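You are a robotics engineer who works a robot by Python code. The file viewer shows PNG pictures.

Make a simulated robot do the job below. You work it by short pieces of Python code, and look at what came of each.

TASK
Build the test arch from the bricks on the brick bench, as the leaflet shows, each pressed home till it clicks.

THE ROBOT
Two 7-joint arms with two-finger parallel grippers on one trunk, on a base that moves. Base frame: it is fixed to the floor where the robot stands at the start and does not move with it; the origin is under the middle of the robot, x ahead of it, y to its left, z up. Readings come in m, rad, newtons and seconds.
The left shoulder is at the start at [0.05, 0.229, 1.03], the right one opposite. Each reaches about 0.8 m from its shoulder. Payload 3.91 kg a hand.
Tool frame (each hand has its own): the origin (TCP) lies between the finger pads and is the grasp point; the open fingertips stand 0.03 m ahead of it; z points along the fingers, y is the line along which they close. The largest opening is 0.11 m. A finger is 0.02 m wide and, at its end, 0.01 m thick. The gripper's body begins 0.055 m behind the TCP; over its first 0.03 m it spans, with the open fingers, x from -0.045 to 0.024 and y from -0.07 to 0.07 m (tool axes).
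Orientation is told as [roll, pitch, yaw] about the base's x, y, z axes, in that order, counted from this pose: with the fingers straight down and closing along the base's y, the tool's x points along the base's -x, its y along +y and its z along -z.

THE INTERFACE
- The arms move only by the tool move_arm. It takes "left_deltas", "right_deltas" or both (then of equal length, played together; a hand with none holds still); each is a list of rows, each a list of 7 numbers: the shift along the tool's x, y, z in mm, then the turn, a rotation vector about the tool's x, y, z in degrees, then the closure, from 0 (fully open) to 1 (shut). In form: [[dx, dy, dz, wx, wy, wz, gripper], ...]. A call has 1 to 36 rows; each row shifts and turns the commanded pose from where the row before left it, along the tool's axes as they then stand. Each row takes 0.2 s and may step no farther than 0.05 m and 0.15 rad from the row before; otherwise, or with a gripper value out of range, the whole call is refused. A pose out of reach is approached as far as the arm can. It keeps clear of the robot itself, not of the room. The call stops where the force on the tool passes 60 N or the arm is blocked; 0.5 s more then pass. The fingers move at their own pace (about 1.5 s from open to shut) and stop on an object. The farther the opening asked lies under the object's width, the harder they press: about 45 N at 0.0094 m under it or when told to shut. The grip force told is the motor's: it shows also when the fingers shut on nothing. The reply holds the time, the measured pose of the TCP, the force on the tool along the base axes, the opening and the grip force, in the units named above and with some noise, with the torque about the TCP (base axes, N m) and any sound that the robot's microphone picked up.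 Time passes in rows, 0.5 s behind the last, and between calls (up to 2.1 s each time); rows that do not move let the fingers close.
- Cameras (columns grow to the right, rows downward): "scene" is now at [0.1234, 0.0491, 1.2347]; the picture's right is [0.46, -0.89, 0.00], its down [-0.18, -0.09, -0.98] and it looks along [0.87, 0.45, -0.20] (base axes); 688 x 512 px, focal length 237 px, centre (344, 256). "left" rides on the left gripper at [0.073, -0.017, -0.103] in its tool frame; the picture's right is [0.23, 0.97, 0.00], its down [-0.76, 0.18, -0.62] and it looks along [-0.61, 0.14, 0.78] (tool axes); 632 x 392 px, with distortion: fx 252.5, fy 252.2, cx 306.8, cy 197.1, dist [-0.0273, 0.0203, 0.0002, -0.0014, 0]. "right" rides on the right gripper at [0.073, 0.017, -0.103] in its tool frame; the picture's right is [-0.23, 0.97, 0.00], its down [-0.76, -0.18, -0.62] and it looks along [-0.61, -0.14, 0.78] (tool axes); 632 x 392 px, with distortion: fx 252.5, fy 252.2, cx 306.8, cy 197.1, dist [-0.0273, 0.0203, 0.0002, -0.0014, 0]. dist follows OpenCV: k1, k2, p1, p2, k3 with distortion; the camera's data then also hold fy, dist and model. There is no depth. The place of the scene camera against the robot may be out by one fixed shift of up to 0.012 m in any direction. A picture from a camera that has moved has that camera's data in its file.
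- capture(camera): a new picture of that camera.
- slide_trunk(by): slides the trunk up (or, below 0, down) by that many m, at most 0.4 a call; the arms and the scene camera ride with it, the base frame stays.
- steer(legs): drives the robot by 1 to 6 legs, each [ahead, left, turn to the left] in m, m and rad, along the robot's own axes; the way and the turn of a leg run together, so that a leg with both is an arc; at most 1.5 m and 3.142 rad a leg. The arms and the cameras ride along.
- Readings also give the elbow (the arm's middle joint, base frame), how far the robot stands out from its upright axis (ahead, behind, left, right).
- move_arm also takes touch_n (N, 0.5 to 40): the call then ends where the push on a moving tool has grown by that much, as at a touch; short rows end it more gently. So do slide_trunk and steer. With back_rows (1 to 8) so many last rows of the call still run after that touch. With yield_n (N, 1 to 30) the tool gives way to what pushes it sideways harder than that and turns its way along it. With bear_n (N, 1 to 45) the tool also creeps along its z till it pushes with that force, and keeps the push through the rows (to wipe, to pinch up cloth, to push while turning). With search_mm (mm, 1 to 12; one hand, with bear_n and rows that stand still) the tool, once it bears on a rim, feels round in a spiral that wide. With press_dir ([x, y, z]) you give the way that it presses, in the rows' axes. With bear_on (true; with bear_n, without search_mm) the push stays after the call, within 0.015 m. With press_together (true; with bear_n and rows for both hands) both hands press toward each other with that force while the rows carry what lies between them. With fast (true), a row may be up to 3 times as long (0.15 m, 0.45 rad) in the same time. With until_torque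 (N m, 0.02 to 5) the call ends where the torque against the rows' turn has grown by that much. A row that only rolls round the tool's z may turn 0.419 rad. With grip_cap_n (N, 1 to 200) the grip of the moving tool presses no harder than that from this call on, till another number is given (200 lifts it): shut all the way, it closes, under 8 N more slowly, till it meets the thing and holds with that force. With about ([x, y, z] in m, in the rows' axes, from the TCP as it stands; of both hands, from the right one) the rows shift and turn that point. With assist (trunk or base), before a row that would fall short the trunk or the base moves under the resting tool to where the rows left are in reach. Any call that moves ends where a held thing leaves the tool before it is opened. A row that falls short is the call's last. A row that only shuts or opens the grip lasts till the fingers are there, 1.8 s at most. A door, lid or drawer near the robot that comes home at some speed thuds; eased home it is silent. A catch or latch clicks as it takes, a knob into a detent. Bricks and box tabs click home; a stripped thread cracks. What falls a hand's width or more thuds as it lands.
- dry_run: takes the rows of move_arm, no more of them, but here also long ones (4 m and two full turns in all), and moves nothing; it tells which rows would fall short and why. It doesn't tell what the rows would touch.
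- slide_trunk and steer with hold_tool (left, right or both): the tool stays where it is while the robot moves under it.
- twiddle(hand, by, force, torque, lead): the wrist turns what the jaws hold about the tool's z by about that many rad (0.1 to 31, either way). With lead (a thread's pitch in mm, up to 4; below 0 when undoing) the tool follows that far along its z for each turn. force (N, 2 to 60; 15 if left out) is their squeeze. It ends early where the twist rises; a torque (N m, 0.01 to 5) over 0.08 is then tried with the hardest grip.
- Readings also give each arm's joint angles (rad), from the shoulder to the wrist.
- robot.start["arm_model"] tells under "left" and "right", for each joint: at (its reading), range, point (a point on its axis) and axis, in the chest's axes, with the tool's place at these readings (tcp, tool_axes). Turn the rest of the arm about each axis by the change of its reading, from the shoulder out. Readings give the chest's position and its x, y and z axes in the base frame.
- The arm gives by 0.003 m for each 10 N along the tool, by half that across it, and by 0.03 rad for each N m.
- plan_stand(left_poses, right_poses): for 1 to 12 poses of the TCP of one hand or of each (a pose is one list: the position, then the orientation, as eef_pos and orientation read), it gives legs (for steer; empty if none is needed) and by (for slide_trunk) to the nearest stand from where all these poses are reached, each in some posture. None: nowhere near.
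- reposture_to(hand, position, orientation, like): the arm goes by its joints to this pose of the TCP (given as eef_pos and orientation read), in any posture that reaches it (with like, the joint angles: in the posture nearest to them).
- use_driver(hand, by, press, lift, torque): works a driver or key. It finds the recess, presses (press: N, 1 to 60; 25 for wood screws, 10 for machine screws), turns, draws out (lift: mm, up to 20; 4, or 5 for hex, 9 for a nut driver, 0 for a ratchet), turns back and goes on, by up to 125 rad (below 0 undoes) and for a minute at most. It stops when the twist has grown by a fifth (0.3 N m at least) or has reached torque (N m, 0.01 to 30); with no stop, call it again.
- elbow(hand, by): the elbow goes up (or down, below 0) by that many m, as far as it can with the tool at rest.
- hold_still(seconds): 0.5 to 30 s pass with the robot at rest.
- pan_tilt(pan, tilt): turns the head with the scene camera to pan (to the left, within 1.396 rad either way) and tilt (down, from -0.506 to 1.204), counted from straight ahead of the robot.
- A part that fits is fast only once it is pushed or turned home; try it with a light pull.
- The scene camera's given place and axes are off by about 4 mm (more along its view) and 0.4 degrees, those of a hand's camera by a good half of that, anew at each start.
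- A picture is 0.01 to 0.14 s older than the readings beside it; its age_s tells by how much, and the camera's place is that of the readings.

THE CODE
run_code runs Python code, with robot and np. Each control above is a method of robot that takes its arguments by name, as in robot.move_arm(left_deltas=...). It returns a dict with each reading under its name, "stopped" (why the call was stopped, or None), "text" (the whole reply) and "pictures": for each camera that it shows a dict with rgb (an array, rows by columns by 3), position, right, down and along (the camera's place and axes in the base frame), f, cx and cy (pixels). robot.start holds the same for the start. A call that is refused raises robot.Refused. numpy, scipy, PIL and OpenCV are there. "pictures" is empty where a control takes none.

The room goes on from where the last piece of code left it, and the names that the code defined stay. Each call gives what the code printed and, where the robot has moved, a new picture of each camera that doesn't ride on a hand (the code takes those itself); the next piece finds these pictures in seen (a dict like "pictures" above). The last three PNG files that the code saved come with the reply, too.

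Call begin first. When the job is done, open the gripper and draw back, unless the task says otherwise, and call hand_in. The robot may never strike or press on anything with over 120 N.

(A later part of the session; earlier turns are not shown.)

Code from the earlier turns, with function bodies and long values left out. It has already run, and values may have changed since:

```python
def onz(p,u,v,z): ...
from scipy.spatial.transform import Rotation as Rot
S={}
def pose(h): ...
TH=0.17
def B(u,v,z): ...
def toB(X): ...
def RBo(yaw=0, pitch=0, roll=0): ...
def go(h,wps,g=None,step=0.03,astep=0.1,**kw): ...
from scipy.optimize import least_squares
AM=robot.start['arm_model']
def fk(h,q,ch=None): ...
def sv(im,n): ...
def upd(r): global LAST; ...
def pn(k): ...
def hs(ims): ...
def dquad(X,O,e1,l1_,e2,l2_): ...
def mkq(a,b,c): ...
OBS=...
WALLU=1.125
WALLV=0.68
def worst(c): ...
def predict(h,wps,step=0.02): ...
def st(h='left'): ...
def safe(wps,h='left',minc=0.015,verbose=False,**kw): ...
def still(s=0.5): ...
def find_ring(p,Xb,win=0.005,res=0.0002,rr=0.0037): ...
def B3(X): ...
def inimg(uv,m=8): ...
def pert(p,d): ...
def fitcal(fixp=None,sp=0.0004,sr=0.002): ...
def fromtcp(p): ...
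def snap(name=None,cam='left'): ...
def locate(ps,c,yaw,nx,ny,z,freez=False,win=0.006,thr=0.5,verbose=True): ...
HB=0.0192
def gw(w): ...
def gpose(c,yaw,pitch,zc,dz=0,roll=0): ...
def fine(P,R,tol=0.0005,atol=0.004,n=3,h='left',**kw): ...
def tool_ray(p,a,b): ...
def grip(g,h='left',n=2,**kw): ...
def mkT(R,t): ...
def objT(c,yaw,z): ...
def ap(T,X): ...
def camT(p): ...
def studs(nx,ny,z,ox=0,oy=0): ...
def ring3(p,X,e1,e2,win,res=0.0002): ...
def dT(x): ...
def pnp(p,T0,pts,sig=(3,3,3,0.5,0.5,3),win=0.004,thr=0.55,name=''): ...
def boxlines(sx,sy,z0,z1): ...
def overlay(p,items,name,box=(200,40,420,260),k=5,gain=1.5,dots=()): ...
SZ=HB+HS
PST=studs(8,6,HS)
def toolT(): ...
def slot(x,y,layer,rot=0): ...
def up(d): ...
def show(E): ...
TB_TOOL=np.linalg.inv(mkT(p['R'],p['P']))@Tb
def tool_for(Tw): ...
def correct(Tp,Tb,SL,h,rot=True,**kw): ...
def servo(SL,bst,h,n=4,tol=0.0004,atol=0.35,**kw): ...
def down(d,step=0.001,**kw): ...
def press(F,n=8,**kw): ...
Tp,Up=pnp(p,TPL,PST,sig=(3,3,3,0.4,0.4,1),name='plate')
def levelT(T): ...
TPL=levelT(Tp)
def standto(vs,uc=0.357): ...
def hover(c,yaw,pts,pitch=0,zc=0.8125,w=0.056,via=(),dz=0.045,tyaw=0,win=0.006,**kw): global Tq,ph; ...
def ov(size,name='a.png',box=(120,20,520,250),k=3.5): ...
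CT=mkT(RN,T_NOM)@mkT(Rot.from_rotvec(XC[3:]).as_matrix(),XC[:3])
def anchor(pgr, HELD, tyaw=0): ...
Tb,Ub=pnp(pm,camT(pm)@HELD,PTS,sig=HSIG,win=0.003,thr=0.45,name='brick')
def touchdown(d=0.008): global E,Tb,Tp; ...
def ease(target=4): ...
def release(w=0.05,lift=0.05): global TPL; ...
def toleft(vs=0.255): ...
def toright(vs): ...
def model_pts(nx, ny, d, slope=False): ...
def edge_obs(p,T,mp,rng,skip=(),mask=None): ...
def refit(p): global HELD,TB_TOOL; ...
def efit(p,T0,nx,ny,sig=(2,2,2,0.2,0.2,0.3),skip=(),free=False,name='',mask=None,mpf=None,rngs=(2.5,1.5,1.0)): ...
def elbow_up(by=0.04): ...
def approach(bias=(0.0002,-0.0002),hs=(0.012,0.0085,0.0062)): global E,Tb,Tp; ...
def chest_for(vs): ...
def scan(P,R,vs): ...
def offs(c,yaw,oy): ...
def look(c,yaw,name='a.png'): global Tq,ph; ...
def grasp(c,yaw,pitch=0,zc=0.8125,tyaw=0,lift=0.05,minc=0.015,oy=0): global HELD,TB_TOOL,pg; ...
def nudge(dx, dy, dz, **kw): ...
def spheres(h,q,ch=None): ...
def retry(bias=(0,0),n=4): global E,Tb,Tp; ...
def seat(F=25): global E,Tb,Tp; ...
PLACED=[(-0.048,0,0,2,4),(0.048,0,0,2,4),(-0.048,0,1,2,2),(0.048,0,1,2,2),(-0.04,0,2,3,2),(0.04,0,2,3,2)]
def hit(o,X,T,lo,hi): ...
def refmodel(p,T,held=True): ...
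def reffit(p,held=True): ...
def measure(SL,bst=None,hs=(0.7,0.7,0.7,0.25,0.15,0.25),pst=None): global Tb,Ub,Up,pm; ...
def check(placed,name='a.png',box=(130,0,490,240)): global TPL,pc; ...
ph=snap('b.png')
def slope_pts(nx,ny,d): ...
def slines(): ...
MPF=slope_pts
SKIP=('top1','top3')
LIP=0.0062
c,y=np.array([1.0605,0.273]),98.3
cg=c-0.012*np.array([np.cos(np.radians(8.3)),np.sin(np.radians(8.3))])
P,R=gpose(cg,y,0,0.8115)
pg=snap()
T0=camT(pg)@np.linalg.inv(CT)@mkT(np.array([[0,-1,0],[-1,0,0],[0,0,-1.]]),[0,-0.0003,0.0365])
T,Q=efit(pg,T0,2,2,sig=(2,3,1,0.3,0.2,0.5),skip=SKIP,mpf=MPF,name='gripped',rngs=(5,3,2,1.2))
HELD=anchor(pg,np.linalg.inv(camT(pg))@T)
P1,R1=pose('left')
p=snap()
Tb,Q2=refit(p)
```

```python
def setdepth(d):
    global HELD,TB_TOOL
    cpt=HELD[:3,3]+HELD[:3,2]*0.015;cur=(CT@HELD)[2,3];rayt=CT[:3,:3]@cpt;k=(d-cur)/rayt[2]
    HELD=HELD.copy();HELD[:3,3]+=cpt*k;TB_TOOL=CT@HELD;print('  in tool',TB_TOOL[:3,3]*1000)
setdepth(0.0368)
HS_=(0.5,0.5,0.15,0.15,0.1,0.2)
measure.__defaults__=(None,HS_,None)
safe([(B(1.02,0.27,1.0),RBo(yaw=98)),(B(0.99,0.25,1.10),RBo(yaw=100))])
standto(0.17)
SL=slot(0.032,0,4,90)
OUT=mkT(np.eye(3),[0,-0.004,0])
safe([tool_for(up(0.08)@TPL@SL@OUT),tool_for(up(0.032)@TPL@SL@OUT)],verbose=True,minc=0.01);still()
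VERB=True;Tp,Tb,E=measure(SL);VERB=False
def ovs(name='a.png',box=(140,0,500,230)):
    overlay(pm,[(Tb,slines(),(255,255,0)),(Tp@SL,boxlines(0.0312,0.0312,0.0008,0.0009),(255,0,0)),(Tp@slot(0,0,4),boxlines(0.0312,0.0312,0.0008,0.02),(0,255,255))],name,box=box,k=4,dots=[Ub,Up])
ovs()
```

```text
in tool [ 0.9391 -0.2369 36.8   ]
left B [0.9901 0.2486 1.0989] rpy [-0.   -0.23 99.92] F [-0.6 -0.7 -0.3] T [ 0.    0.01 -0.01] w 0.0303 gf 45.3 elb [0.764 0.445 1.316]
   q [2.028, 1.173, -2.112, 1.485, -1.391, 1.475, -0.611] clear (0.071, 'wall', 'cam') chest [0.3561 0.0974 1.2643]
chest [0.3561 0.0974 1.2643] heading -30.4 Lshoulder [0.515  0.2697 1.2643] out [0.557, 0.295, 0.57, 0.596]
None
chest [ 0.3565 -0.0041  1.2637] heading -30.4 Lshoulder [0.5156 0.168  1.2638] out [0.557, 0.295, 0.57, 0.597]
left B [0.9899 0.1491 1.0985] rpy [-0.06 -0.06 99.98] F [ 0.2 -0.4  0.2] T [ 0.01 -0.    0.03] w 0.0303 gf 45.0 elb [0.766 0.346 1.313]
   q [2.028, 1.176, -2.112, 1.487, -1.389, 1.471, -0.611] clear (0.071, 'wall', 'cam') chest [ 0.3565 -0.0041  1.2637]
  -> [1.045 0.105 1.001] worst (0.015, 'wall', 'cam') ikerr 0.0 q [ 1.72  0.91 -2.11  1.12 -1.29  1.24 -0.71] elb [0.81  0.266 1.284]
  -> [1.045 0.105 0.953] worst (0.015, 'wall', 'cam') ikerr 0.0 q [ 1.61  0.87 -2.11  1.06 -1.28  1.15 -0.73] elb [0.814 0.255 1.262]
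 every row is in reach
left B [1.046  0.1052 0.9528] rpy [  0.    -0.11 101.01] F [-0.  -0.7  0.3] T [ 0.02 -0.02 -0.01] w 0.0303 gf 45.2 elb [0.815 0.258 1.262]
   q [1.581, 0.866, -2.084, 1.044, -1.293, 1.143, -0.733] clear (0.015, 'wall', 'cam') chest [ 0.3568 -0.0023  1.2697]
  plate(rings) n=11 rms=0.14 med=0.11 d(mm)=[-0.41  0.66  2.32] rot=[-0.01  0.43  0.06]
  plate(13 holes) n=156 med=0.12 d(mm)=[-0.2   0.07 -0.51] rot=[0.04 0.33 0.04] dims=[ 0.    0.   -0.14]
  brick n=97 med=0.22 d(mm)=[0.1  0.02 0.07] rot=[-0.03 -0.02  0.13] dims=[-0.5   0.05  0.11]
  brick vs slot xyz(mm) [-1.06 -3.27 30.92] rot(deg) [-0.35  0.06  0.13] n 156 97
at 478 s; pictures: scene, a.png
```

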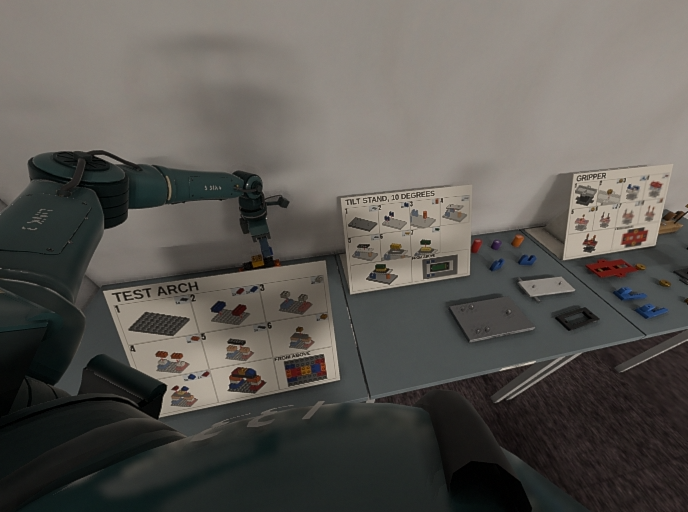

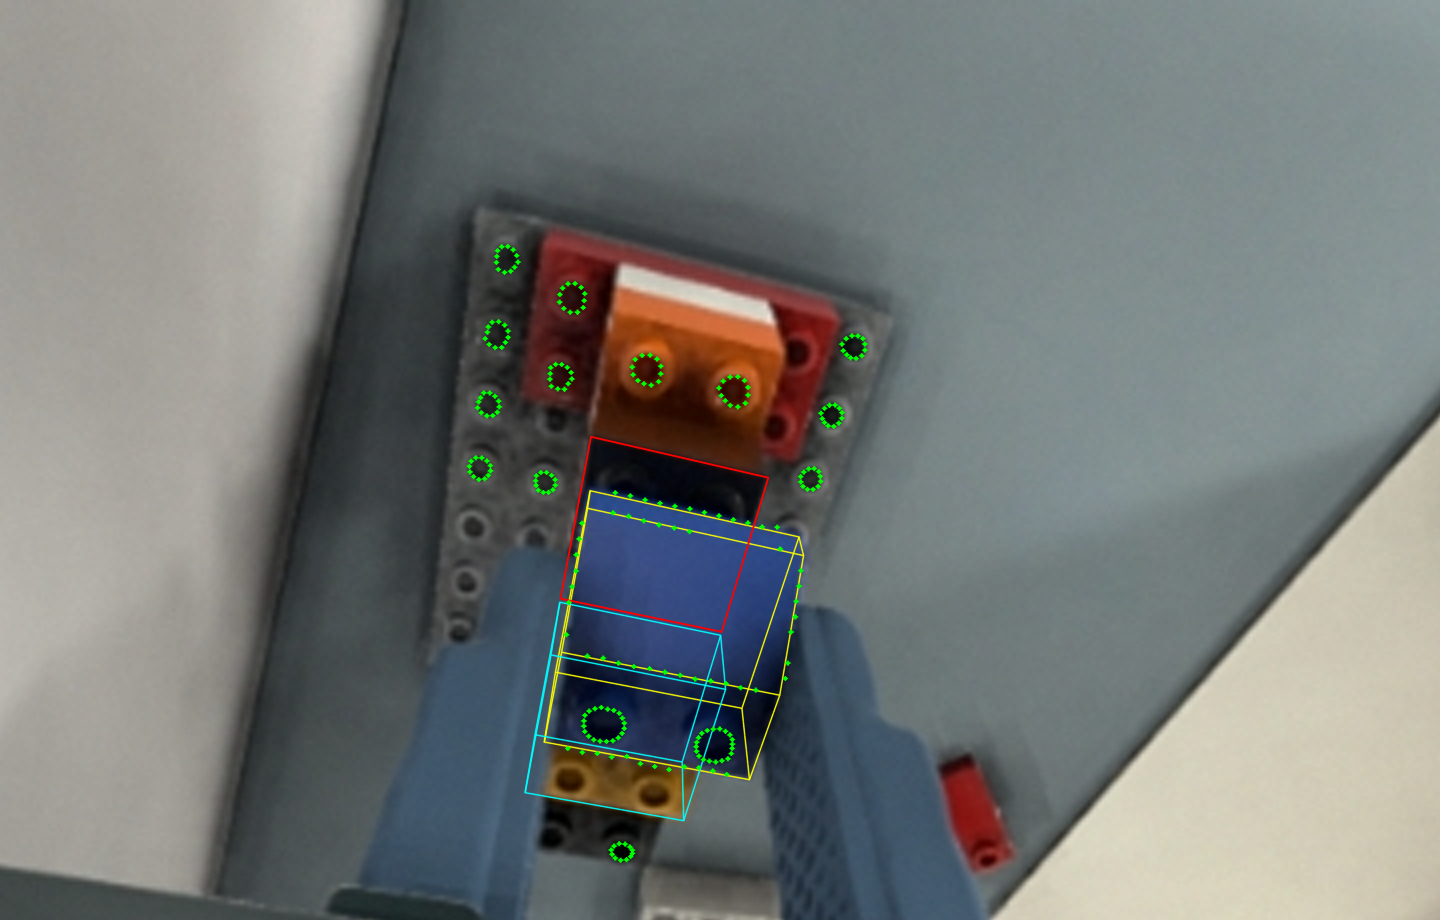

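```python
correct(Tp,Tb,SL@mkT(np.eye(3),[0,-0.003,0]),0.016,step=0.003,touch_n=3);still();Tp,Tb,E=measure(SL)
if not LAST['stopped']:
    nudge(-0.7*E[0,3],-0.7*(E[1,3]+0.002),0.0075-E[2,3],step=0.002,touch_n=3);still();VERB=True;Tp,Tb,E=measure(SL);VERB=False
st();ovs()
```

```text
brick vs slot xyz(mm) [ 0.52 -3.66 16.18] rot(deg) [ 0.08 -0.07 -0.31] n 156 93
  plate(rings) n=12 rms=0.17 med=0.06 d(mm)=[0.99 0.55 3.23] rot=[-0.17  0.27  0.08]
  plate(15 holes) n=180 med=0.13 d(mm)=[-0.32  0.26 -0.61] rot=[ 0.04  0.2  -0.02] dims=[ 0.    0.   -0.06]
  brick n=97 med=0.14 d(mm)=[0.03 0.04 0.06] rot=[ 0.01 -0.    0.03] dims=[-0.53  0.03  0.13]
  brick vs slot xyz(mm) [-0.3  -2.44  8.08] rot(deg) [ 0.23 -0.07 -0.43] n 180 97
left B [1.0464 0.1048 0.9287] rpy [ -0.17  -0.46 100.44] F [-0.4  0.6  1.3] T [-0.01  0.01  0.  ] w 0.0303 gf 44.7 elb [0.817 0.246 1.248]
   q [1.524, 0.84, -2.08, 0.998, -1.292, 1.107, -0.754] clear (0.015, 'wall', 'cam') chest [ 0.357  -0.0023  1.2697]
at 482 s; pictures: scene, a.png
```

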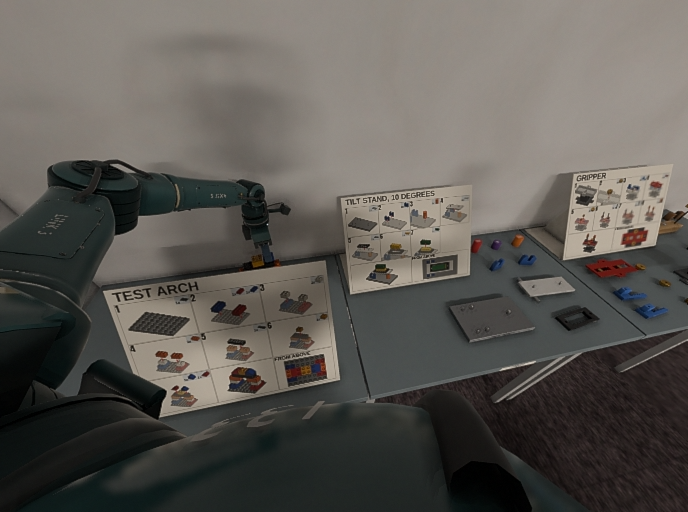

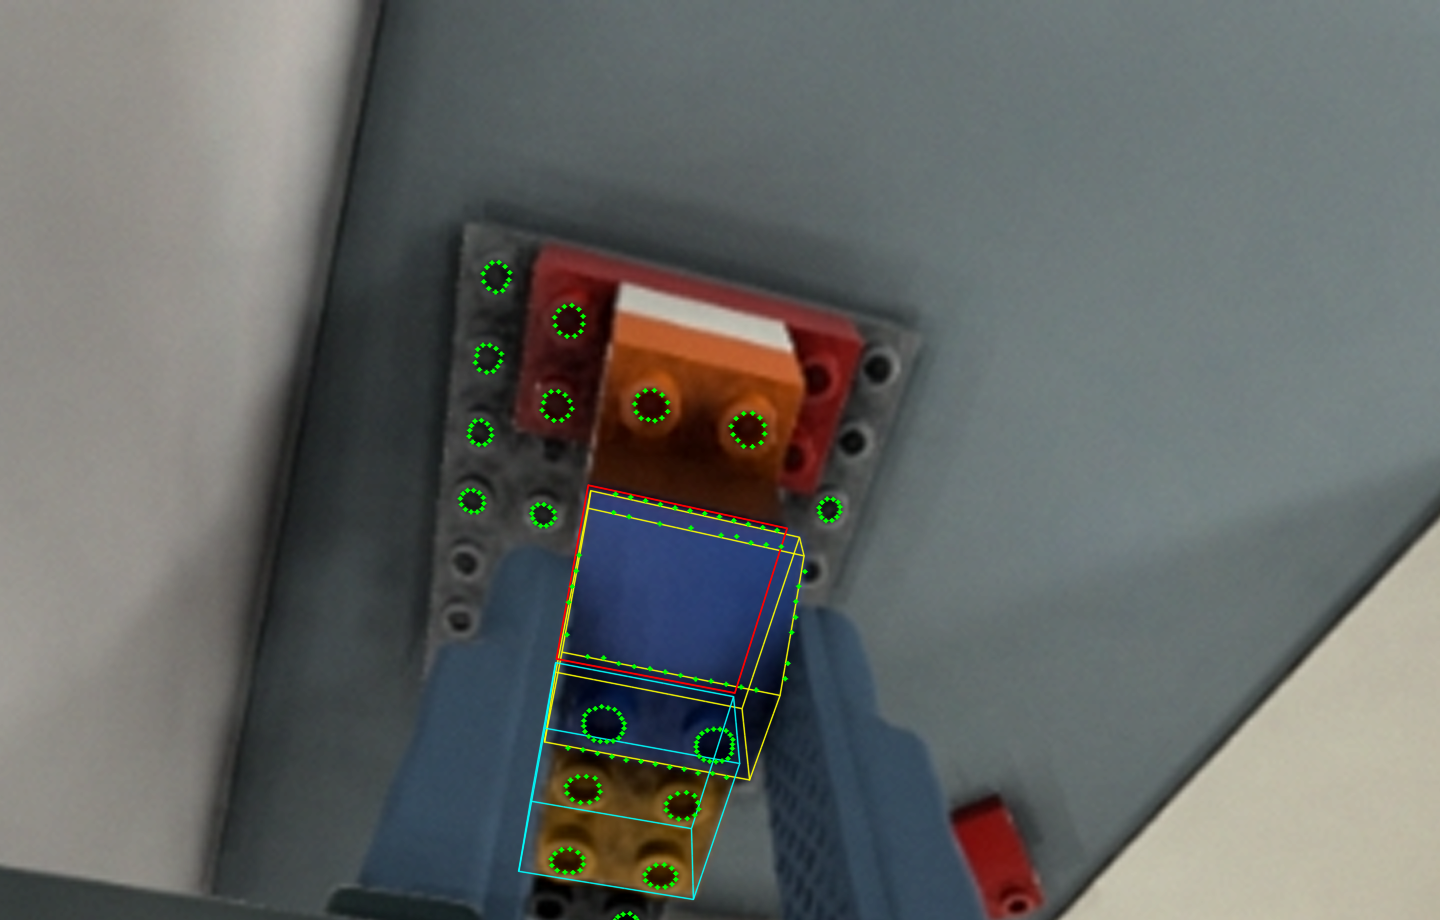

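```python
def slopefinish():
    global Tp,Tb,E
    correct(Tp,Tb,SL@mkT(np.eye(3),[0,-0.0004,0]),0.0062,step=0.001,touch_n=3);still();Tp,Tb,E=measure(SL)
    e=E[:2,3]
    if np.abs(e).max()>0.0012:
        nudge(-0.5*e[0],-0.5*e[1],0.0058-E[2,3],step=0.001,touch_n=3);still();Tp,Tb,E=measure(SL);e=E[:2,3]
    nudge(-0.5*e[0],-0.5*e[1],-0.008,step=0.001,touch_n=4);still();Tp,Tb,E=measure(SL);st()
    if np.abs(E[:2,3]).max()<0.0007 or E[2,3]<0.0036: return seat(25)
    return False
print(slopefinish())
```

```text
brick vs slot xyz(mm) [ 0.55 -1.05  6.17] rot(deg) [-0.38  0.13  0.18] n 167 99
  >> stopped in row 7 (left hand): the force on the tool changed by as much as was asked; the commanded pose now lies on the row's line, as far along as the tool got
STOP stopped in row 7 (left hand): the force on the tool changed by as much as was asked; the commanded pose now lies on the row's line, as far along as the tool got
  brick vs slot xyz(mm) [ 0.63 -0.21  3.41] rot(deg) [-0.27  0.14  0.02] n 144 101
left B [1.046  0.1088 0.9253] rpy [  0.    -0.11 100.9 ] F [0.3 0.7 0.2] T [0.   0.   0.01] w 0.0303 gf 44.9 elb [0.815 0.248 1.243]
   q [1.508, 0.841, -2.072, 0.984, -1.283, 1.098, -0.764] clear (0.013, 'wall', 'cam') chest [ 0.357  -0.0023  1.2697]
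left B [1.046  0.1088 0.9252] rpy [  0.    -0.11 100.96] F [-1.4  1.9 10.4] T [ 0.06  0.05 -0.04] w 0.0303 gf 45.6 elb [0.814 0.25  1.246]
   q [1.504, 0.838, -2.068, 0.976, -1.281, 1.1, -0.768] clear (0.014, 'wall', 'cam') chest [ 0.3545 -0.0017  1.2694]
  brick vs slot xyz(mm) [ 0.58 -0.13  3.34] rot(deg) [-0.35  0.06  0.06] n 144 101
  >> heard: click
left B [1.0474 0.1085 0.9208] rpy [ -0.11  -0.11 100.96] F [-2.7  2.4 16.6] T [ 0.11  0.14 -0.02] w 0.0303 gf 45.5 elb [0.812 0.247 1.243]
   q [1.491, 0.829, -2.065, 0.96, -1.278, 1.093, -0.773] clear (0.014, 'wall', 'cam') chest [ 0.3539 -0.0019  1.269 ]
  brick vs slot xyz(mm) [-0.06  0.42 -0.92] rot(deg) [-0.37  0.03 -0.05] n 144 96
True
at 489 s; pictures: scene
```

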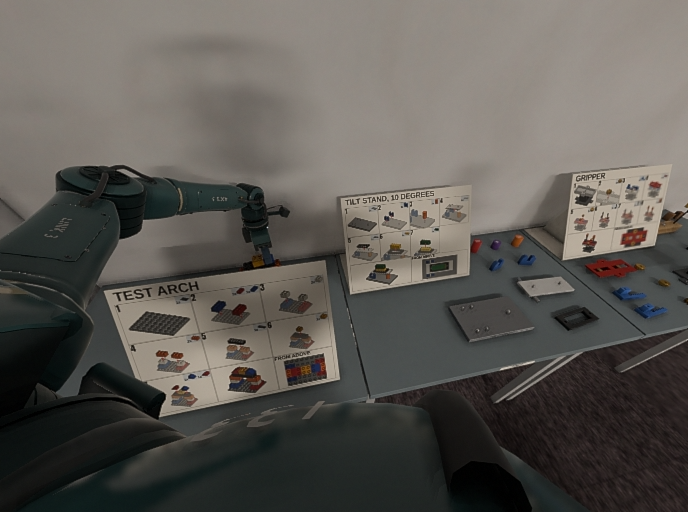

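```python
r=press(24,n=4);Tp,Tb,E=measure(SL)
release()
PLACED.append((0.024,0,4,1,2))
PREF=np.vstack([PST,studs(2,4,SZ,-0.048),studs(2,4,SZ,0.048),studs(1,2,SZ+2*HB,-0.056),studs(1,2,SZ+2*HB,0.056),studs(2,2,SZ+3*HB,-0.032),studs(3,2,SZ+4*HB,0.008)])
check([],'c.png')
c,y=np.array([0.913,0.189]),141.5
for pit_ in(-15,-22,-28):
    print(pit_)
    for vs in(0.10,0.17,0.25): scan(*gpose(c,y,pit_,0.8135),vs)
```

```text
left B [1.0474 0.1084 0.9207] rpy [ -0.11  -0.11 101.24] F [-3.6  3.7 23.8] T [ 0.17  0.18 -0.06] w 0.0303 gf 44.8 elb [0.818 0.244 1.241]
   q [1.485, 0.826, -2.063, 0.949, -1.276, 1.094, -0.778] clear (0.014, 'wall', 'cam') chest [ 0.3528 -0.0028  1.2703]
  brick vs slot xyz(mm) [-0.03  0.4  -0.9 ] rot(deg) [-0.37  0.05  0.01] n 144 96
  F [-4.4  3.6 23.9] pos [1.0475 0.1083 0.9207]
  F [ 2.3 -0.9  9.2] pos [1.0473 0.1084 0.9208]
  F [ 1.  -0.5  6.5] pos [1.0473 0.1084 0.9208]
  F [ 1.  -0.8  5.2] pos [1.0472 0.1084 0.9208]
left B [1.0461 0.1099 0.9675] rpy [ -0.06  -0.11 100.96] F [-0.4 -0.1  0.6] T [-0.02  0.01 -0.02] w 0.0501 gf 0.1 elb [0.809 0.266 1.266]
   q [1.606, 0.897, -2.058, 1.075, -1.319, 1.18, -0.726] clear (0.014, 'wall', 'cam') chest [ 0.3577 -0.0037  1.2702]
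  plate(rings) n=17 rms=0.13 med=0.09 d(mm)=[2.58 3.39 1.31] rot=[0.13 0.1  0.35]
  plate(32 holes) n=357 med=0.14 d(mm)=[-0.08  0.09 -0.3 ] rot=[ 0.17  0.14 -0.1 ] dims=[ 0.    0.   -0.14]
  plate now [1.0428 0.1376 0.8075] 11.079913280237449
-15
0.1 -1.20:-0.018 leaf/fore | -1.60:-0.003 leaf/fore | -2.00:0.009 leaf/fore | -2.30:0.019 leaf/fore | -2.45:0.019 rib/finger
0.17 -1.20:-0.022 leaf/fore | -1.60:-0.004 leaf/fore | -2.00:0.014 leaf/fore | -2.30:0.019 rib/finger | -2.45:0.019 rib/finger
0.25 -1.20:-0.029 leaf/fore | -1.60:-0.003 leaf/fore | -2.00:0.018 leaf/fore | -2.30:0.019 rib/finger | -2.45:0.019 rib/finger
-22
0.1 -1.20:-0.021 leaf/fore | -1.60:-0.002 leaf/fore | -2.00:0.014 leaf/fore | -2.30:0.019 rib/finger | -2.45:0.019 rib/finger
0.17 -1.20:-0.025 leaf/fore | -1.60:-0.003 leaf/fore | -2.00:0.018 leaf/fore | -2.30:0.019 rib/finger | -2.45:0.019 rib/finger
0.25 -1.20:-0.032 leaf/fore | -1.60:-0.003 leaf/fore | -2.00:0.019 rib/finger | -2.30:0.019 rib/finger | -2.45:0.019 rib/finger
-28
0.1 -1.20:-0.023 leaf/fore | -1.60:-0.004 leaf/fore | -2.00:0.014 leaf/fore | -2.30:0.020 rib/finger | -2.45:0.020 rib/finger
0.17 -1.20:-0.030 leaf/fore | -1.60:-0.004 leaf/fore | -2.00:0.017 leaf/fore | -2.30:0.020 rib/finger | -2.45:0.020 rib/finger
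0.25 -1.20:-0.034 leaf/fore | -1.60:-0.006 leaf/fore | -2.00:0.018 leaf/fore | -2.30:0.020 rib/finger | -2.45:0.020 rib/finger
at 497 s; pictures: scene, c.png
```

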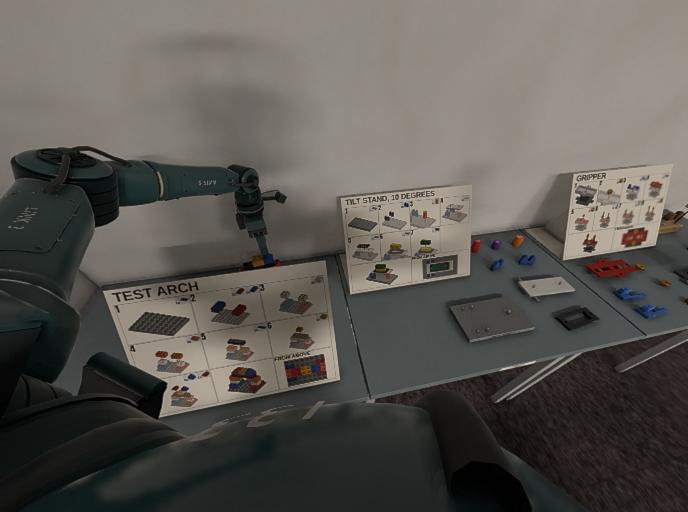

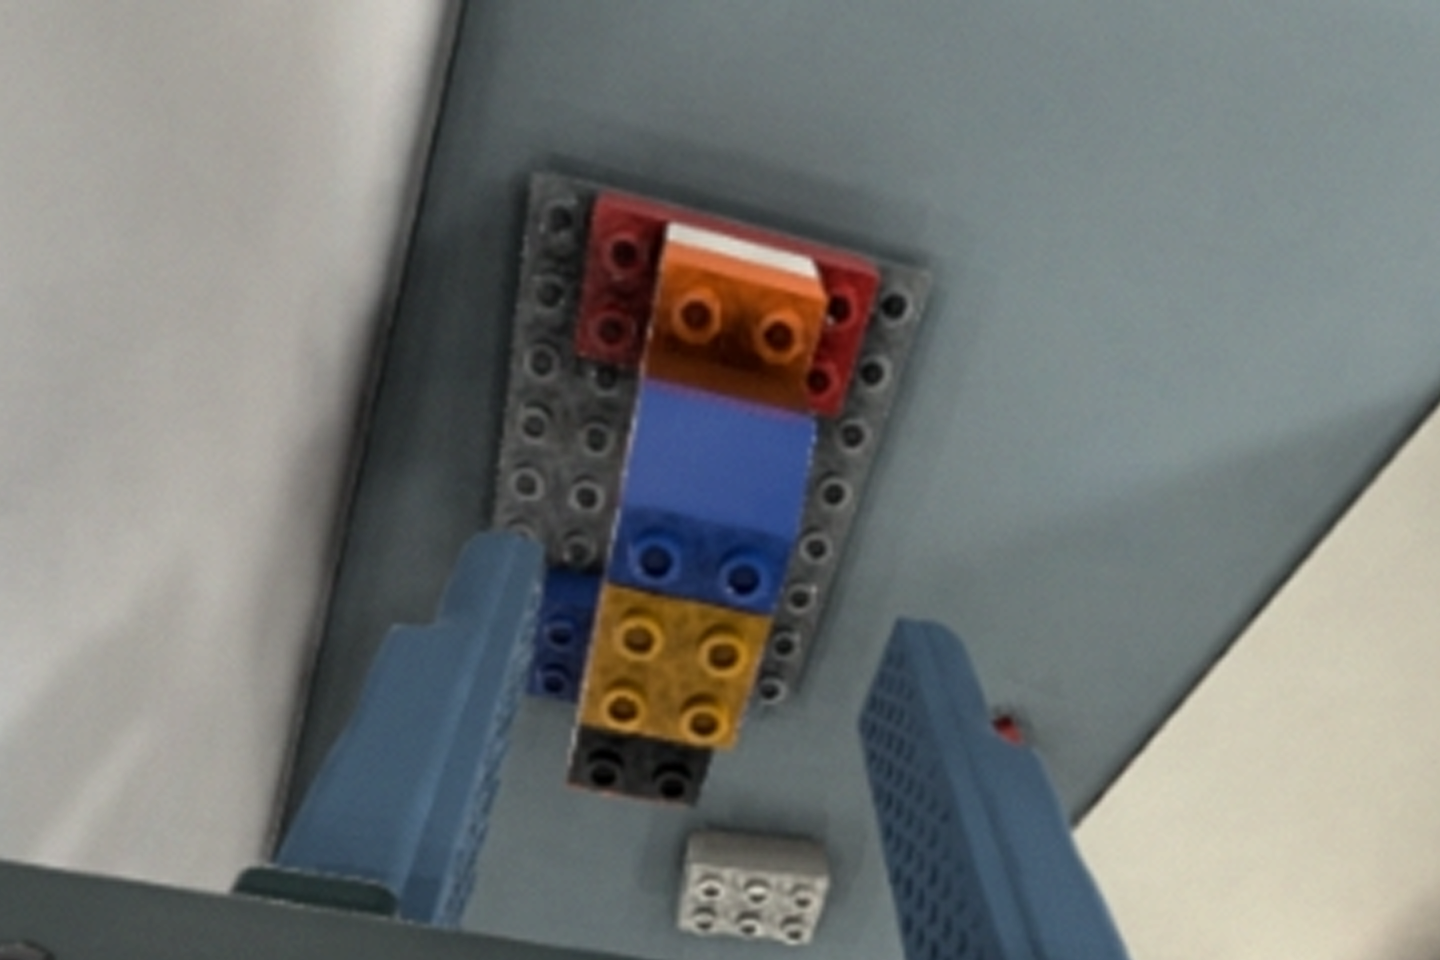

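```python
def dbox(Xw,T,lo,hi):
    a=ap(np.linalg.inv(T),Xw);return np.linalg.norm(np.maximum(0,np.maximum(np.array(lo)-a,a-np.array(hi))),axis=1)
ARCH=True
def clear(h,q=None,ch=None):
    if q is None:q=S[h+'_joint angles']
    X,r,n=spheres(h,q,ch);res={}
    for k,o in OBS.items(): res[k]=dquad(X,*o)-r
    res['wall']=WALLU-X[:,0]-r;res['lwall']=WALLV-X[:,1]-r
    d=np.min([dbox(B3(X),TPL@slot(x,y,l),(-nx*0.008,-ny*0.008,0),(nx*0.008,ny*0.008,SZ)) for x,y,l,nx,ny in PLACED+[(0.032,0,4,2,2)]],0)-r
    if not ARCH: d[np.array(n)=='finger']=1
    res['arch']=d
    return {k:(round(float(v.min()),3),n[int(v.argmin())]) for k,v in res.items()}
OBS['rib']=mkq((0.862,0.285,0.805),(0.862,0.262,0.805),(0.77,0.285,0.98));OBS['rib2']=mkq((0.862,0.04,0.805),(0.862,0.018,0.805),(0.77,0.04,0.98))
print(toB(onz(ph,1006/2,376/2,0.806)))
def scan(P,R,vs):
    ch=chest_for(vs);out=[]
    for q3 in(-2.0,-2.25,-2.45):
        rg=np.array(AM['left']['range'])
        def f(q):
            p,r,_=fk('left',q,ch);return np.r_[p-P,0.2*Rot.from_matrix(r@R.T).as_rotvec(),0.05*(q[2]-q3)]
        yaw=np.arctan2(-toB(R[:,0])[1],-toB(R[:,0])[0])
        s=least_squares(f,[1.4,1,q3,1.2,-1.4,1,np.clip(-2.4+yaw,-2.9,2.9)],bounds=(rg[:,0]+0.03,rg[:,1]-0.03))
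        cl=clear('left',s.x,ch);out.append('q3 %.2f q7 %.2f leaf %.3f arch %.3f%s w %.3f%s'%(s.x[2],s.x[6],cl['leaf'][0],cl['arch'][0],cl['arch'][1][:3],worst(cl)[0],'' if np.linalg.norm(s.fun[:6])<0.001 else ' X'))
    print(' ',vs,' | '.join(out))
for yy,pit_ in((141.5,0),(141.5,-6),(-38.5,8),(-38.5,14),(-38.5,20)):
    print(yy,pit_)
    for vs in(0.17,0.25,0.32): scan(*gpose(c,yy,pit_,0.8135),vs)
```

```text
[0.8543 0.2761 0.806 ]
141.5 0
  0.17 q3 -2.00 q7 0.25 leaf -0.006 arch 0.024cam w -0.006 | q3 -2.25 q7 0.26 leaf 0.000 arch 0.024cam w 0.000 | q3 -2.45 q7 0.26 leaf 0.005 arch 0.024cam w 0.005
  0.25 q3 -2.00 q7 0.43 leaf -0.001 arch 0.024cam w -0.001 | q3 -2.25 q7 0.44 leaf 0.008 arch 0.024cam w 0.008 | q3 -2.45 q7 0.44 leaf 0.013 arch 0.024cam w 0.013
  0.32 q3 -2.00 q7 0.53 leaf 0.004 arch 0.024cam w 0.004 | q3 -2.25 q7 0.54 leaf 0.012 arch 0.024cam w 0.012 | q3 -2.45 q7 0.53 leaf 0.017 arch 0.024cam w 0.017
141.5 -6
  0.17 q3 -2.00 q7 0.21 leaf 0.004 arch 0.010cam w 0.004 | q3 -2.25 q7 0.20 leaf 0.011 arch 0.010cam w 0.010 | q3 -2.45 q7 0.19 leaf 0.017 arch 0.010cam w 0.010
  0.25 q3 -2.00 q7 0.36 leaf 0.009 arch 0.010cam w 0.009 | q3 -2.25 q7 0.35 leaf 0.018 arch 0.010cam w 0.010 | q3 -2.45 q7 0.33 leaf 0.024 arch 0.010cam w 0.010
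  0.32 q3 -2.00 q7 0.44 leaf 0.012 arch 0.010cam w 0.010 | q3 -2.25 q7 0.43 leaf 0.022 arch 0.010cam w 0.010 | q3 -2.45 q7 0.40 leaf 0.027 arch 0.010cam w 0.010
-38.5 8
  0.17 q3 -2.00 q7 -2.95 leaf 0.006 arch 0.030bod w 0.006 | q3 -2.25 q7 -2.96 leaf 0.014 arch 0.030bod w 0.014 | q3 -2.45 q7 -2.97 leaf 0.021 arch 0.030bod w 0.021
  0.25 q3 -2.00 q7 -2.81 leaf 0.011 arch 0.030bod w 0.011 | q3 -2.25 q7 -2.81 leaf 0.021 arch 0.030bod w 0.021 | q3 -2.45 q7 -2.84 leaf 0.027 arch 0.030bod w 0.027
  0.32 q3 -2.00 q7 -2.72 leaf 0.015 arch 0.030bod w 0.015 | q3 -2.25 q7 -2.74 leaf 0.025 arch 0.030bod w 0.025 | q3 -2.45 q7 -2.78 leaf 0.030 arch 0.030bod w 0.030
-38.5 14
  0.17 q3 -2.00 q7 -2.97 leaf 0.012 arch 0.023bod w 0.012 X | q3 -2.24 q7 -2.97 leaf 0.021 arch 0.024bod w 0.021 X | q3 -2.42 q7 -2.97 leaf 0.027 arch 0.025bod w 0.025 X
  0.25 q3 -2.00 q7 -2.87 leaf 0.018 arch 0.022bod w 0.018 | q3 -2.25 q7 -2.89 leaf 0.028 arch 0.022bod w 0.022 | q3 -2.45 q7 -2.93 leaf 0.035 arch 0.022bod w 0.022
  0.32 q3 -2.00 q7 -2.81 leaf 0.019 arch 0.022bod w 0.019 | q3 -2.25 q7 -2.84 leaf 0.030 arch 0.022bod w 0.022 | q3 -2.45 q7 -2.88 leaf 0.035 arch 0.022bod w 0.022
-38.5 20
  0.17 q3 -1.99 q7 -2.97 leaf 0.015 arch 0.019bod w 0.015 X | q3 -2.22 q7 -2.97 leaf 0.024 arch 0.020bod w 0.020 X | q3 -2.38 q7 -2.97 leaf 0.030 arch 0.021bod w 0.021 X
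  0.25 q3 -2.00 q7 -2.93 leaf 0.021 arch 0.013bod w 0.013 | q3 -2.25 q7 -2.96 leaf 0.032 arch 0.013bod w 0.013 | q3 -2.42 q7 -2.97 leaf 0.038 arch 0.015bod w 0.015 X
  0.32 q3 -2.00 q7 -2.89 leaf 0.019 arch 0.013bod w 0.013 | q3 -2.25 q7 -2.92 leaf 0.030 arch 0.013bod w 0.013 | q3 -2.45 q7 -2.97 leaf 0.036 arch 0.013bod w 0.013
at 497 s; pictures: none, as the robot has not moved
```

```python
def slope_pts(nx,ny,d):
    sx=0.032-d['gap'];sy=sx;z1=SZ-d['HS'];z0=z1-HB;out=[];zl=z0+LIP
    ns=np.array([0,-(z1-zl),sy/2]);ns/=np.linalg.norm(ns)
    def seg(a,b,n1,n2,kind,n):
        a=np.array(a);b=np.array(b);t=(b-a)/np.linalg.norm(b-a)
        for s in np.linspace(0.12,0.88,n): out.append((a+(b-a)*s,t,kind,n1,n2))
    h=sx/2
    seg((-h,h,z1),(h,h,z1),(0,1,0),(0,0,1),'top2',12)
    seg((-h,h,z0),(h,h,z0),(0,1,0),(0,0,-1),'bot2',12)
    seg((-h,0,z1),(h,0,z1),ns,(0,0,1),'crest',12)
    seg((-h,-h,zl),(h,-h,zl),(0,-1,0),ns,'lip',12)
    seg((-h,-h,z0),(h,-h,z0),(0,-1,0),(0,0,-1),'bot0',12)
    for s,k in((1,'1'),(-1,'3')):
        seg((s*h,0,z1),(s*h,h,z1),(s,0,0),(0,0,1),'top'+k,6)
        seg((s*h,-h,zl),(s*h,0,z1),(s,0,0),ns,'slo'+k,8)
        seg((s*h,h,z0),(s*h,h,z1),(s,0,0),(0,1,0),'ver'+k,4)
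    for s in studs(2,1,SZ,0,0.008):
        for a in np.linspace(0,2*np.pi,20,endpoint=False):
            out.append((s+d['ri']*np.array([np.cos(a),np.sin(a),0]),np.array([-np.sin(a),np.cos(a),0]),'hole',(0,0,1),(0,0,1)))
    return out
MPF=slope_pts
safe([(B(1.02,0.11,1.03),RBo(yaw=95)),(B(0.98,0.10,1.10),RBo(yaw=30))],astep=0.13)
standto(0.30)
safe([(B(0.97,0.17,1.02),RBo(yaw=-38.5,pitch=12))],g=gw(0.048),verbose=True)
elbow_up(0.03)
predict('left',[gpose(c,-38.5,12,0.813,0.12),gpose(c,-38.5,12,0.813,0.035),gpose(c,-38.5,12,0.813)])
```

```text
left B [0.9817 0.0995 1.0993] rpy [ 0.06  0.06 29.97] F [-1.1  0.4 -0.3] T [-0.02  0.01  0.02] w 0.0501 gf 0.1 elb [0.786 0.322 1.314]
   q [1.901, 1.096, -1.965, 1.513, -1.417, 1.484, -1.705] clear (0.077, 'wall', 'body') chest [ 0.3576 -0.0037  1.2703]
chest [ 0.3576 -0.0037  1.2703] heading -30.4 Lshoulder [0.5168 0.1684 1.2703] out [0.548, 0.295, 0.56, 0.596]
None
chest [0.3568 0.1296 1.2691] heading -30.5 Lshoulder [0.5162 0.3015 1.269 ] out [0.548, 0.295, 0.56, 0.596]
left B [0.9807 0.2292 1.0986] rpy [ 0.23  0.06 30.19] F [-0.3  0.9 -0.4] T [ 0.01 -0.02 -0.03] w 0.0501 gf 0.1 elb [0.785 0.453 1.315]
   q [1.899, 1.094, -1.965, 1.511, -1.415, 1.484, -1.702] clear (0.078, 'wall', 'body') chest [0.3568 0.1296 1.2691]
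  -> [0.97 0.17 1.02] worst (0.071, 'wall', 'body') ikerr 0.0 q [ 1.67  0.82 -1.95  1.28 -1.35  1.5  -2.86] elb [0.819 0.371 1.284]
 every row is in reach
left B [0.9709 0.171  1.0209] rpy [ -0.23  11.8  -38.73] F [-0.1  0.5  0.9] T [-0.02 -0.02 -0.01] w 0.0483 gf 0.0 elb [0.818 0.374 1.283]
   q [1.679, 0.824, -1.953, 1.283, -1.349, 1.499, -2.873] clear (0.071, 'wall', 'body') chest [0.3559 0.1294 1.2672]
left B [0.9709 0.1711 1.0207] rpy [ -0.23  11.8  -38.67] F [-0.2  1.2  0.3] T [0.06 0.04 0.03] w 0.0483 gf 0.1 elb [0.819 0.358 1.312]
   q [1.813, 0.766, -2.211, 1.279, -1.192, 1.381, -2.906] clear (0.071, 'wall', 'body') chest [0.3555 0.1302 1.2696]
  -> [0.917 0.186 0.957] worst (0.006, 'leaf', 'cam') ikerr 0.0 q [ 1.76  0.84 -2.27  1.51 -1.29  1.21 -2.75] elb [0.814 0.382 1.297]
  -> [0.917 0.186 0.872] worst (0.005, 'leaf', 'cam') ikerr 0.0 q [ 1.55  0.75 -2.28  1.35 -1.3   1.06 -2.8 ] elb [0.821 0.354 1.251]
  -> [0.917 0.186 0.837] worst (0.025, 'arch', 'body') ikerr 0.0 q [ 1.45  0.7  -2.27  1.25 -1.29  1.01 -2.83] elb [0.82  0.341 1.228]
at 506 s; pictures: scene
```

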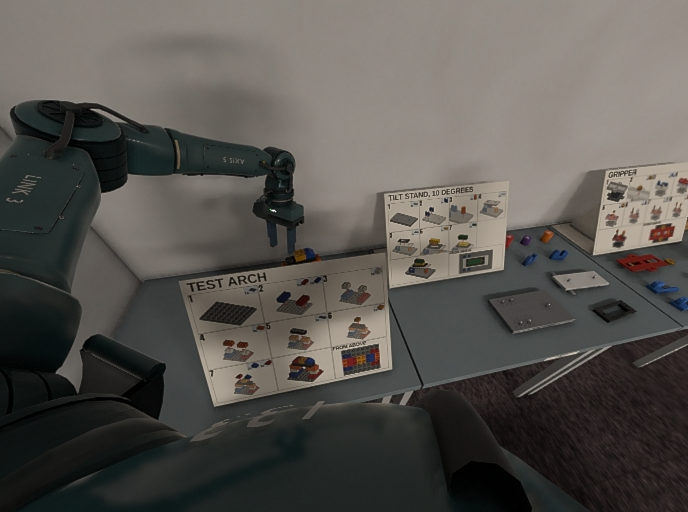

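```python
Rr_=RBo(yaw=-38.5,pitch=12)
VIA=[(B(0.95,0.18,0.96),Rr_),(B(0.935,0.185,0.90),Rr_)]
safe(VIA+[gpose(c,-38.5,12,0.813,0.03)],verbose=True,minc=0.018,step=0.015)
still();ph=snap()
T,Q=efit(ph,objT(c,y,0.802),2,2,sig=(4,4,1,0.2,0.2,5),mpf=MPF,name='red',rngs=(5,4,3,2,1.2))
c=toB(T[:3,3])[:2];y=np.degrees(np.arctan2(T[1,0],T[0,0])-TH)+90;print(c,y)
overlay(ph,[(T,slines(),(255,255,0))],'a.png',box=(150,0,480,240),k=4,dots=[Q]);
```

```text
-> [0.95 0.18 0.96] worst (0.039, 'leaf', 'cam') ikerr 0.0 q [ 1.72  0.78 -2.24  1.33 -1.24  1.25 -2.86] elb [0.819 0.363 1.291]
  -> [0.935 0.185 0.9  ] worst (0.032, 'leaf', 'cam') ikerr 0.0 q [ 1.6   0.76 -2.27  1.32 -1.27  1.12 -2.84] elb [0.821 0.355 1.263]
  -> [0.917 0.186 0.867] worst (0.037, 'arch', 'body') ikerr 0.0 q [ 1.54  0.74 -2.28  1.33 -1.3   1.05 -2.8 ] elb [0.821 0.352 1.248]
 every row is in reach
left B [0.9157 0.1851 0.8688] rpy [  0.29  12.03 -38.5 ] F [ 0.2 -0.  -0.6] T [-0.01 -0.02  0.01] w 0.0483 gf 0.1 elb [0.817 0.365 1.233]
   q [1.456, 0.785, -2.129, 1.344, -1.414, 1.126, -2.77] clear (0.036, 'leaf', 'cam') chest [0.3555 0.1301 1.2699]
  red n=115 med=0.15 d(mm)=[-1.9   2.    0.44] rot=[-0.18 -0.01  1.  ] dims=[-0.19 -0.03  0.08]
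[0.9103 0.1888] 142.49700522998558
at 509 s; pictures: scene, a.png
```

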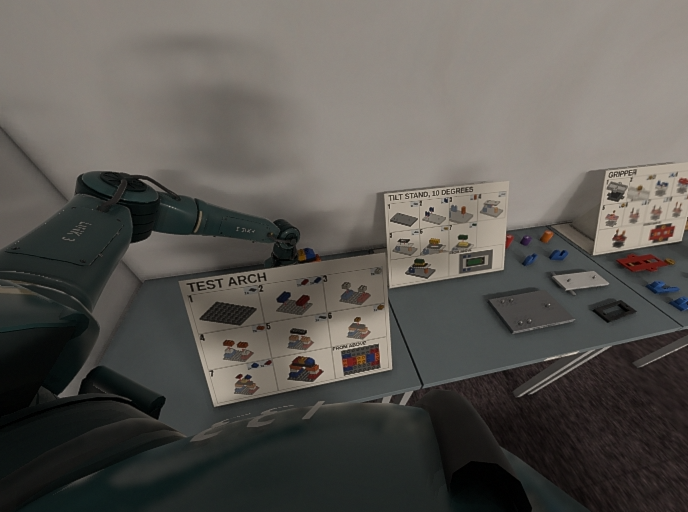

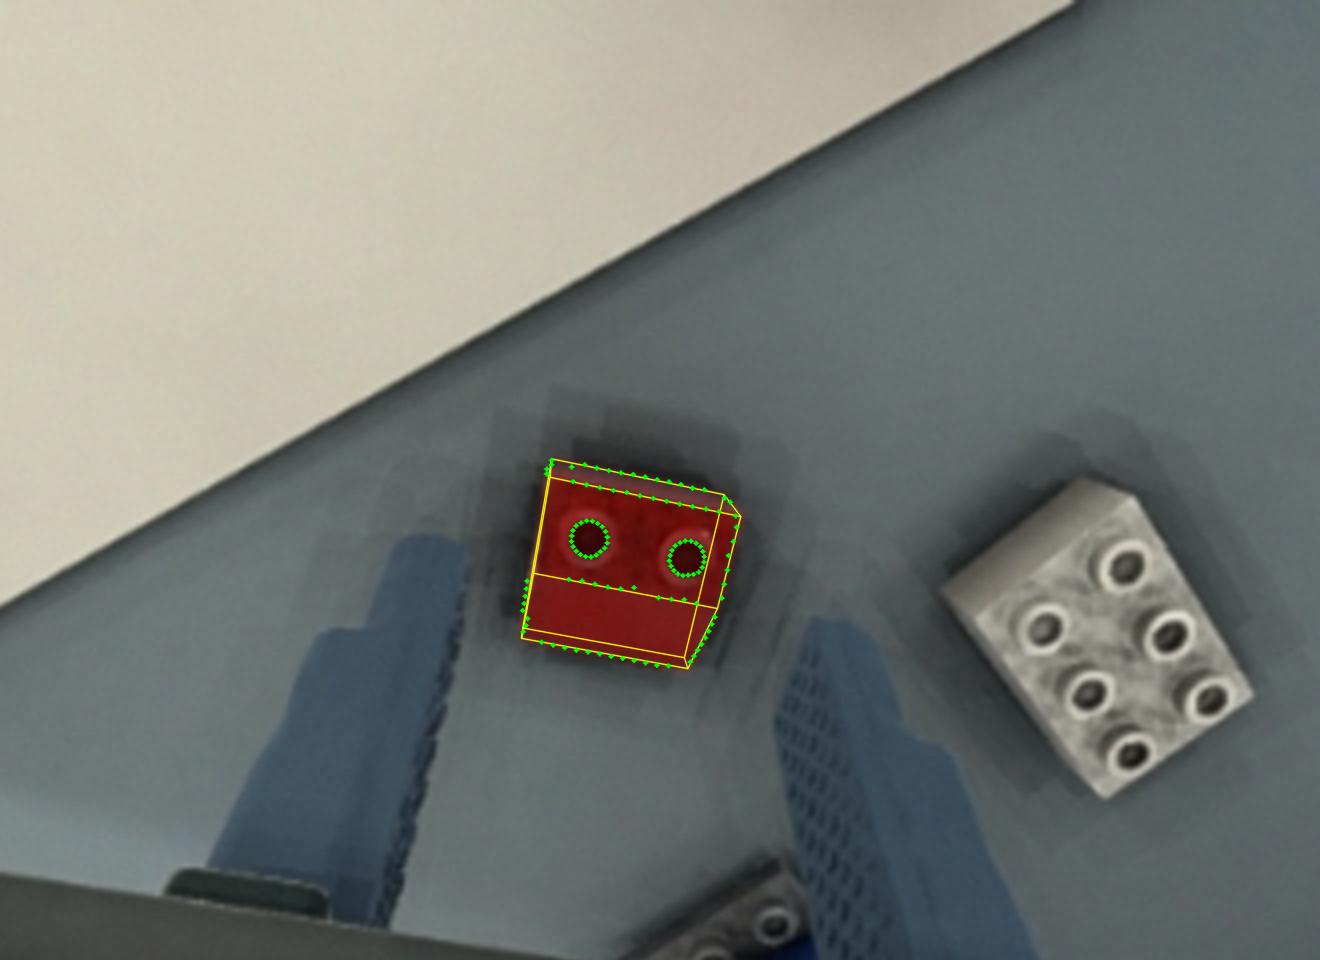

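```python
elbow_up(0.02)
predict('left',[gpose(c,y-180,12,0.813)])
grasp(c,y,pitch=12,zc=0.813,tyaw=-180,lift=0.025,minc=0.018)
still();p=snap();Tb,Q2=refit(p)
overlay(p,[(Tb,slines(),(255,255,0))],'b.png',box=(230,80,400,220),k=6,dots=[Q2],gain=1.8)
safe(VIA[::-1]+[(B(0.97,0.17,1.03),Rr_)],verbose=True,minc=0.018,step=0.015)
```

```text
left B [0.9161 0.1854 0.8689] rpy [  0.29  12.03 -38.5 ] F [-0.  -0.7  0. ] T [0.   0.02 0.  ] w 0.0483 gf 0.0 elb [0.823 0.346 1.252]
   q [1.545, 0.728, -2.311, 1.333, -1.288, 1.03, -2.796] clear (0.037, 'arch', 'body') chest [0.3572 0.1309 1.2723]
  -> [0.914 0.186 0.837] worst (0.028, 'arch', 'body') ikerr 0.0 q [ 1.46  0.69 -2.3   1.26 -1.28  0.98 -2.8 ] elb [0.823 0.339 1.233]
left B [0.9145 0.1859 0.8366] rpy [ -0.17  11.8  -37.41] F [-0.6 -0.5 -0.3] T [-0.02  0.03  0.  ] w 0.0483 gf 0.0 elb [0.82  0.346 1.223]
   q [1.431, 0.726, -2.227, 1.271, -1.335, 1.019, -2.796] clear (0.025, 'leaf', 'fore') chest [0.3568 0.1294 1.2688]
  fine err [ 0.1  0.3 -0.9] [-0.25 -0.05  0.12] 0
  before n=117 med=0.17 d(mm)=[0.71 0.02 0.21] rot=[-0.3   0.04  0.04] dims=[-0.16 -0.05  0.1 ]
left B [0.9144 0.1858 0.8367] rpy [ -0.23  11.92 -37.47] F [ 0.2 -0.  -0.5] T [ 0.02 -0.02 -0.02] w 0.0303 gf 44.6 elb [0.82  0.346 1.223]
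   q [1.431, 0.726, -2.227, 1.272, -1.335, 1.019, -2.794] clear (0.025, 'leaf', 'fore') chest [0.3568 0.1295 1.2688]
  gripped n=105 med=0.16 d(mm)=[-0.81 -0.14 -0.03] rot=[-0.19  0.04  0.52] dims=[-0.18 -0.02  0.07]
  anchor change deg [-0.3  -0.09  0.49]
  kinematic depth 34.49999999999997 vision 34.44563009984058
left B [0.9148 0.1869 0.8614] rpy [ -0.23  11.86 -37.41] F [0.2 0.5 0.6] T [-0.01 -0.03  0.02] w 0.0303 gf 45.3 elb [0.818 0.367 1.231]
   q [1.443, 0.785, -2.143, 1.337, -1.4, 1.096, -2.763] clear (0.034, 'leaf', 'fore') chest [0.3564 0.1299 1.2709]
  refit n=103 med=0.14 d(mm)=[-0.08  0.05 -0.12] rot=[0.01 0.01 0.03] dims=[-0.15  0.01  0.06]
  in tool [-2.1535 -0.5844 34.8733]
  refit n=105 med=0.15 d(mm)=[ 0.03 -0.09 -0.33] rot=[0.01 0.   0.03] dims=[-0.21  0.01  0.06]
  in tool [-2.3134 -0.5554 35.175 ]
  -> [0.935 0.185 0.9  ] worst (0.038, 'leaf', 'cam') ikerr 0.0 q [ 1.52  0.8  -2.12  1.32 -1.37  1.19 -2.82] elb [0.819 0.366 1.248]
  -> [0.95 0.18 0.96] worst (0.032, 'leaf', 'cam') ikerr 0.0 q [ 1.63  0.82 -2.1   1.34 -1.34  1.31 -2.84] elb [0.818 0.373 1.275]
  -> [0.97 0.17 1.03] worst (0.048, 'leaf', 'cam') ikerr 0.0 q [ 1.75  0.8  -2.06  1.28 -1.28  1.47 -2.88] elb [0.818 0.368 1.302]
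 every row is in reach
left B [0.9706 0.168  1.0292] rpy [  0.4   12.03 -38.56] F [-1.2  0.2 -0.4] T [-0.02  0.01  0.  ] w 0.0303 gf 44.8 elb [0.817 0.368 1.299]
   q [1.724, 0.803, -2.018, 1.281, -1.311, 1.487, -2.866] clear (0.071, 'wall', 'body') chest [0.3564 0.1299 1.2709]
at 519 s; pictures: scene, b.png
```

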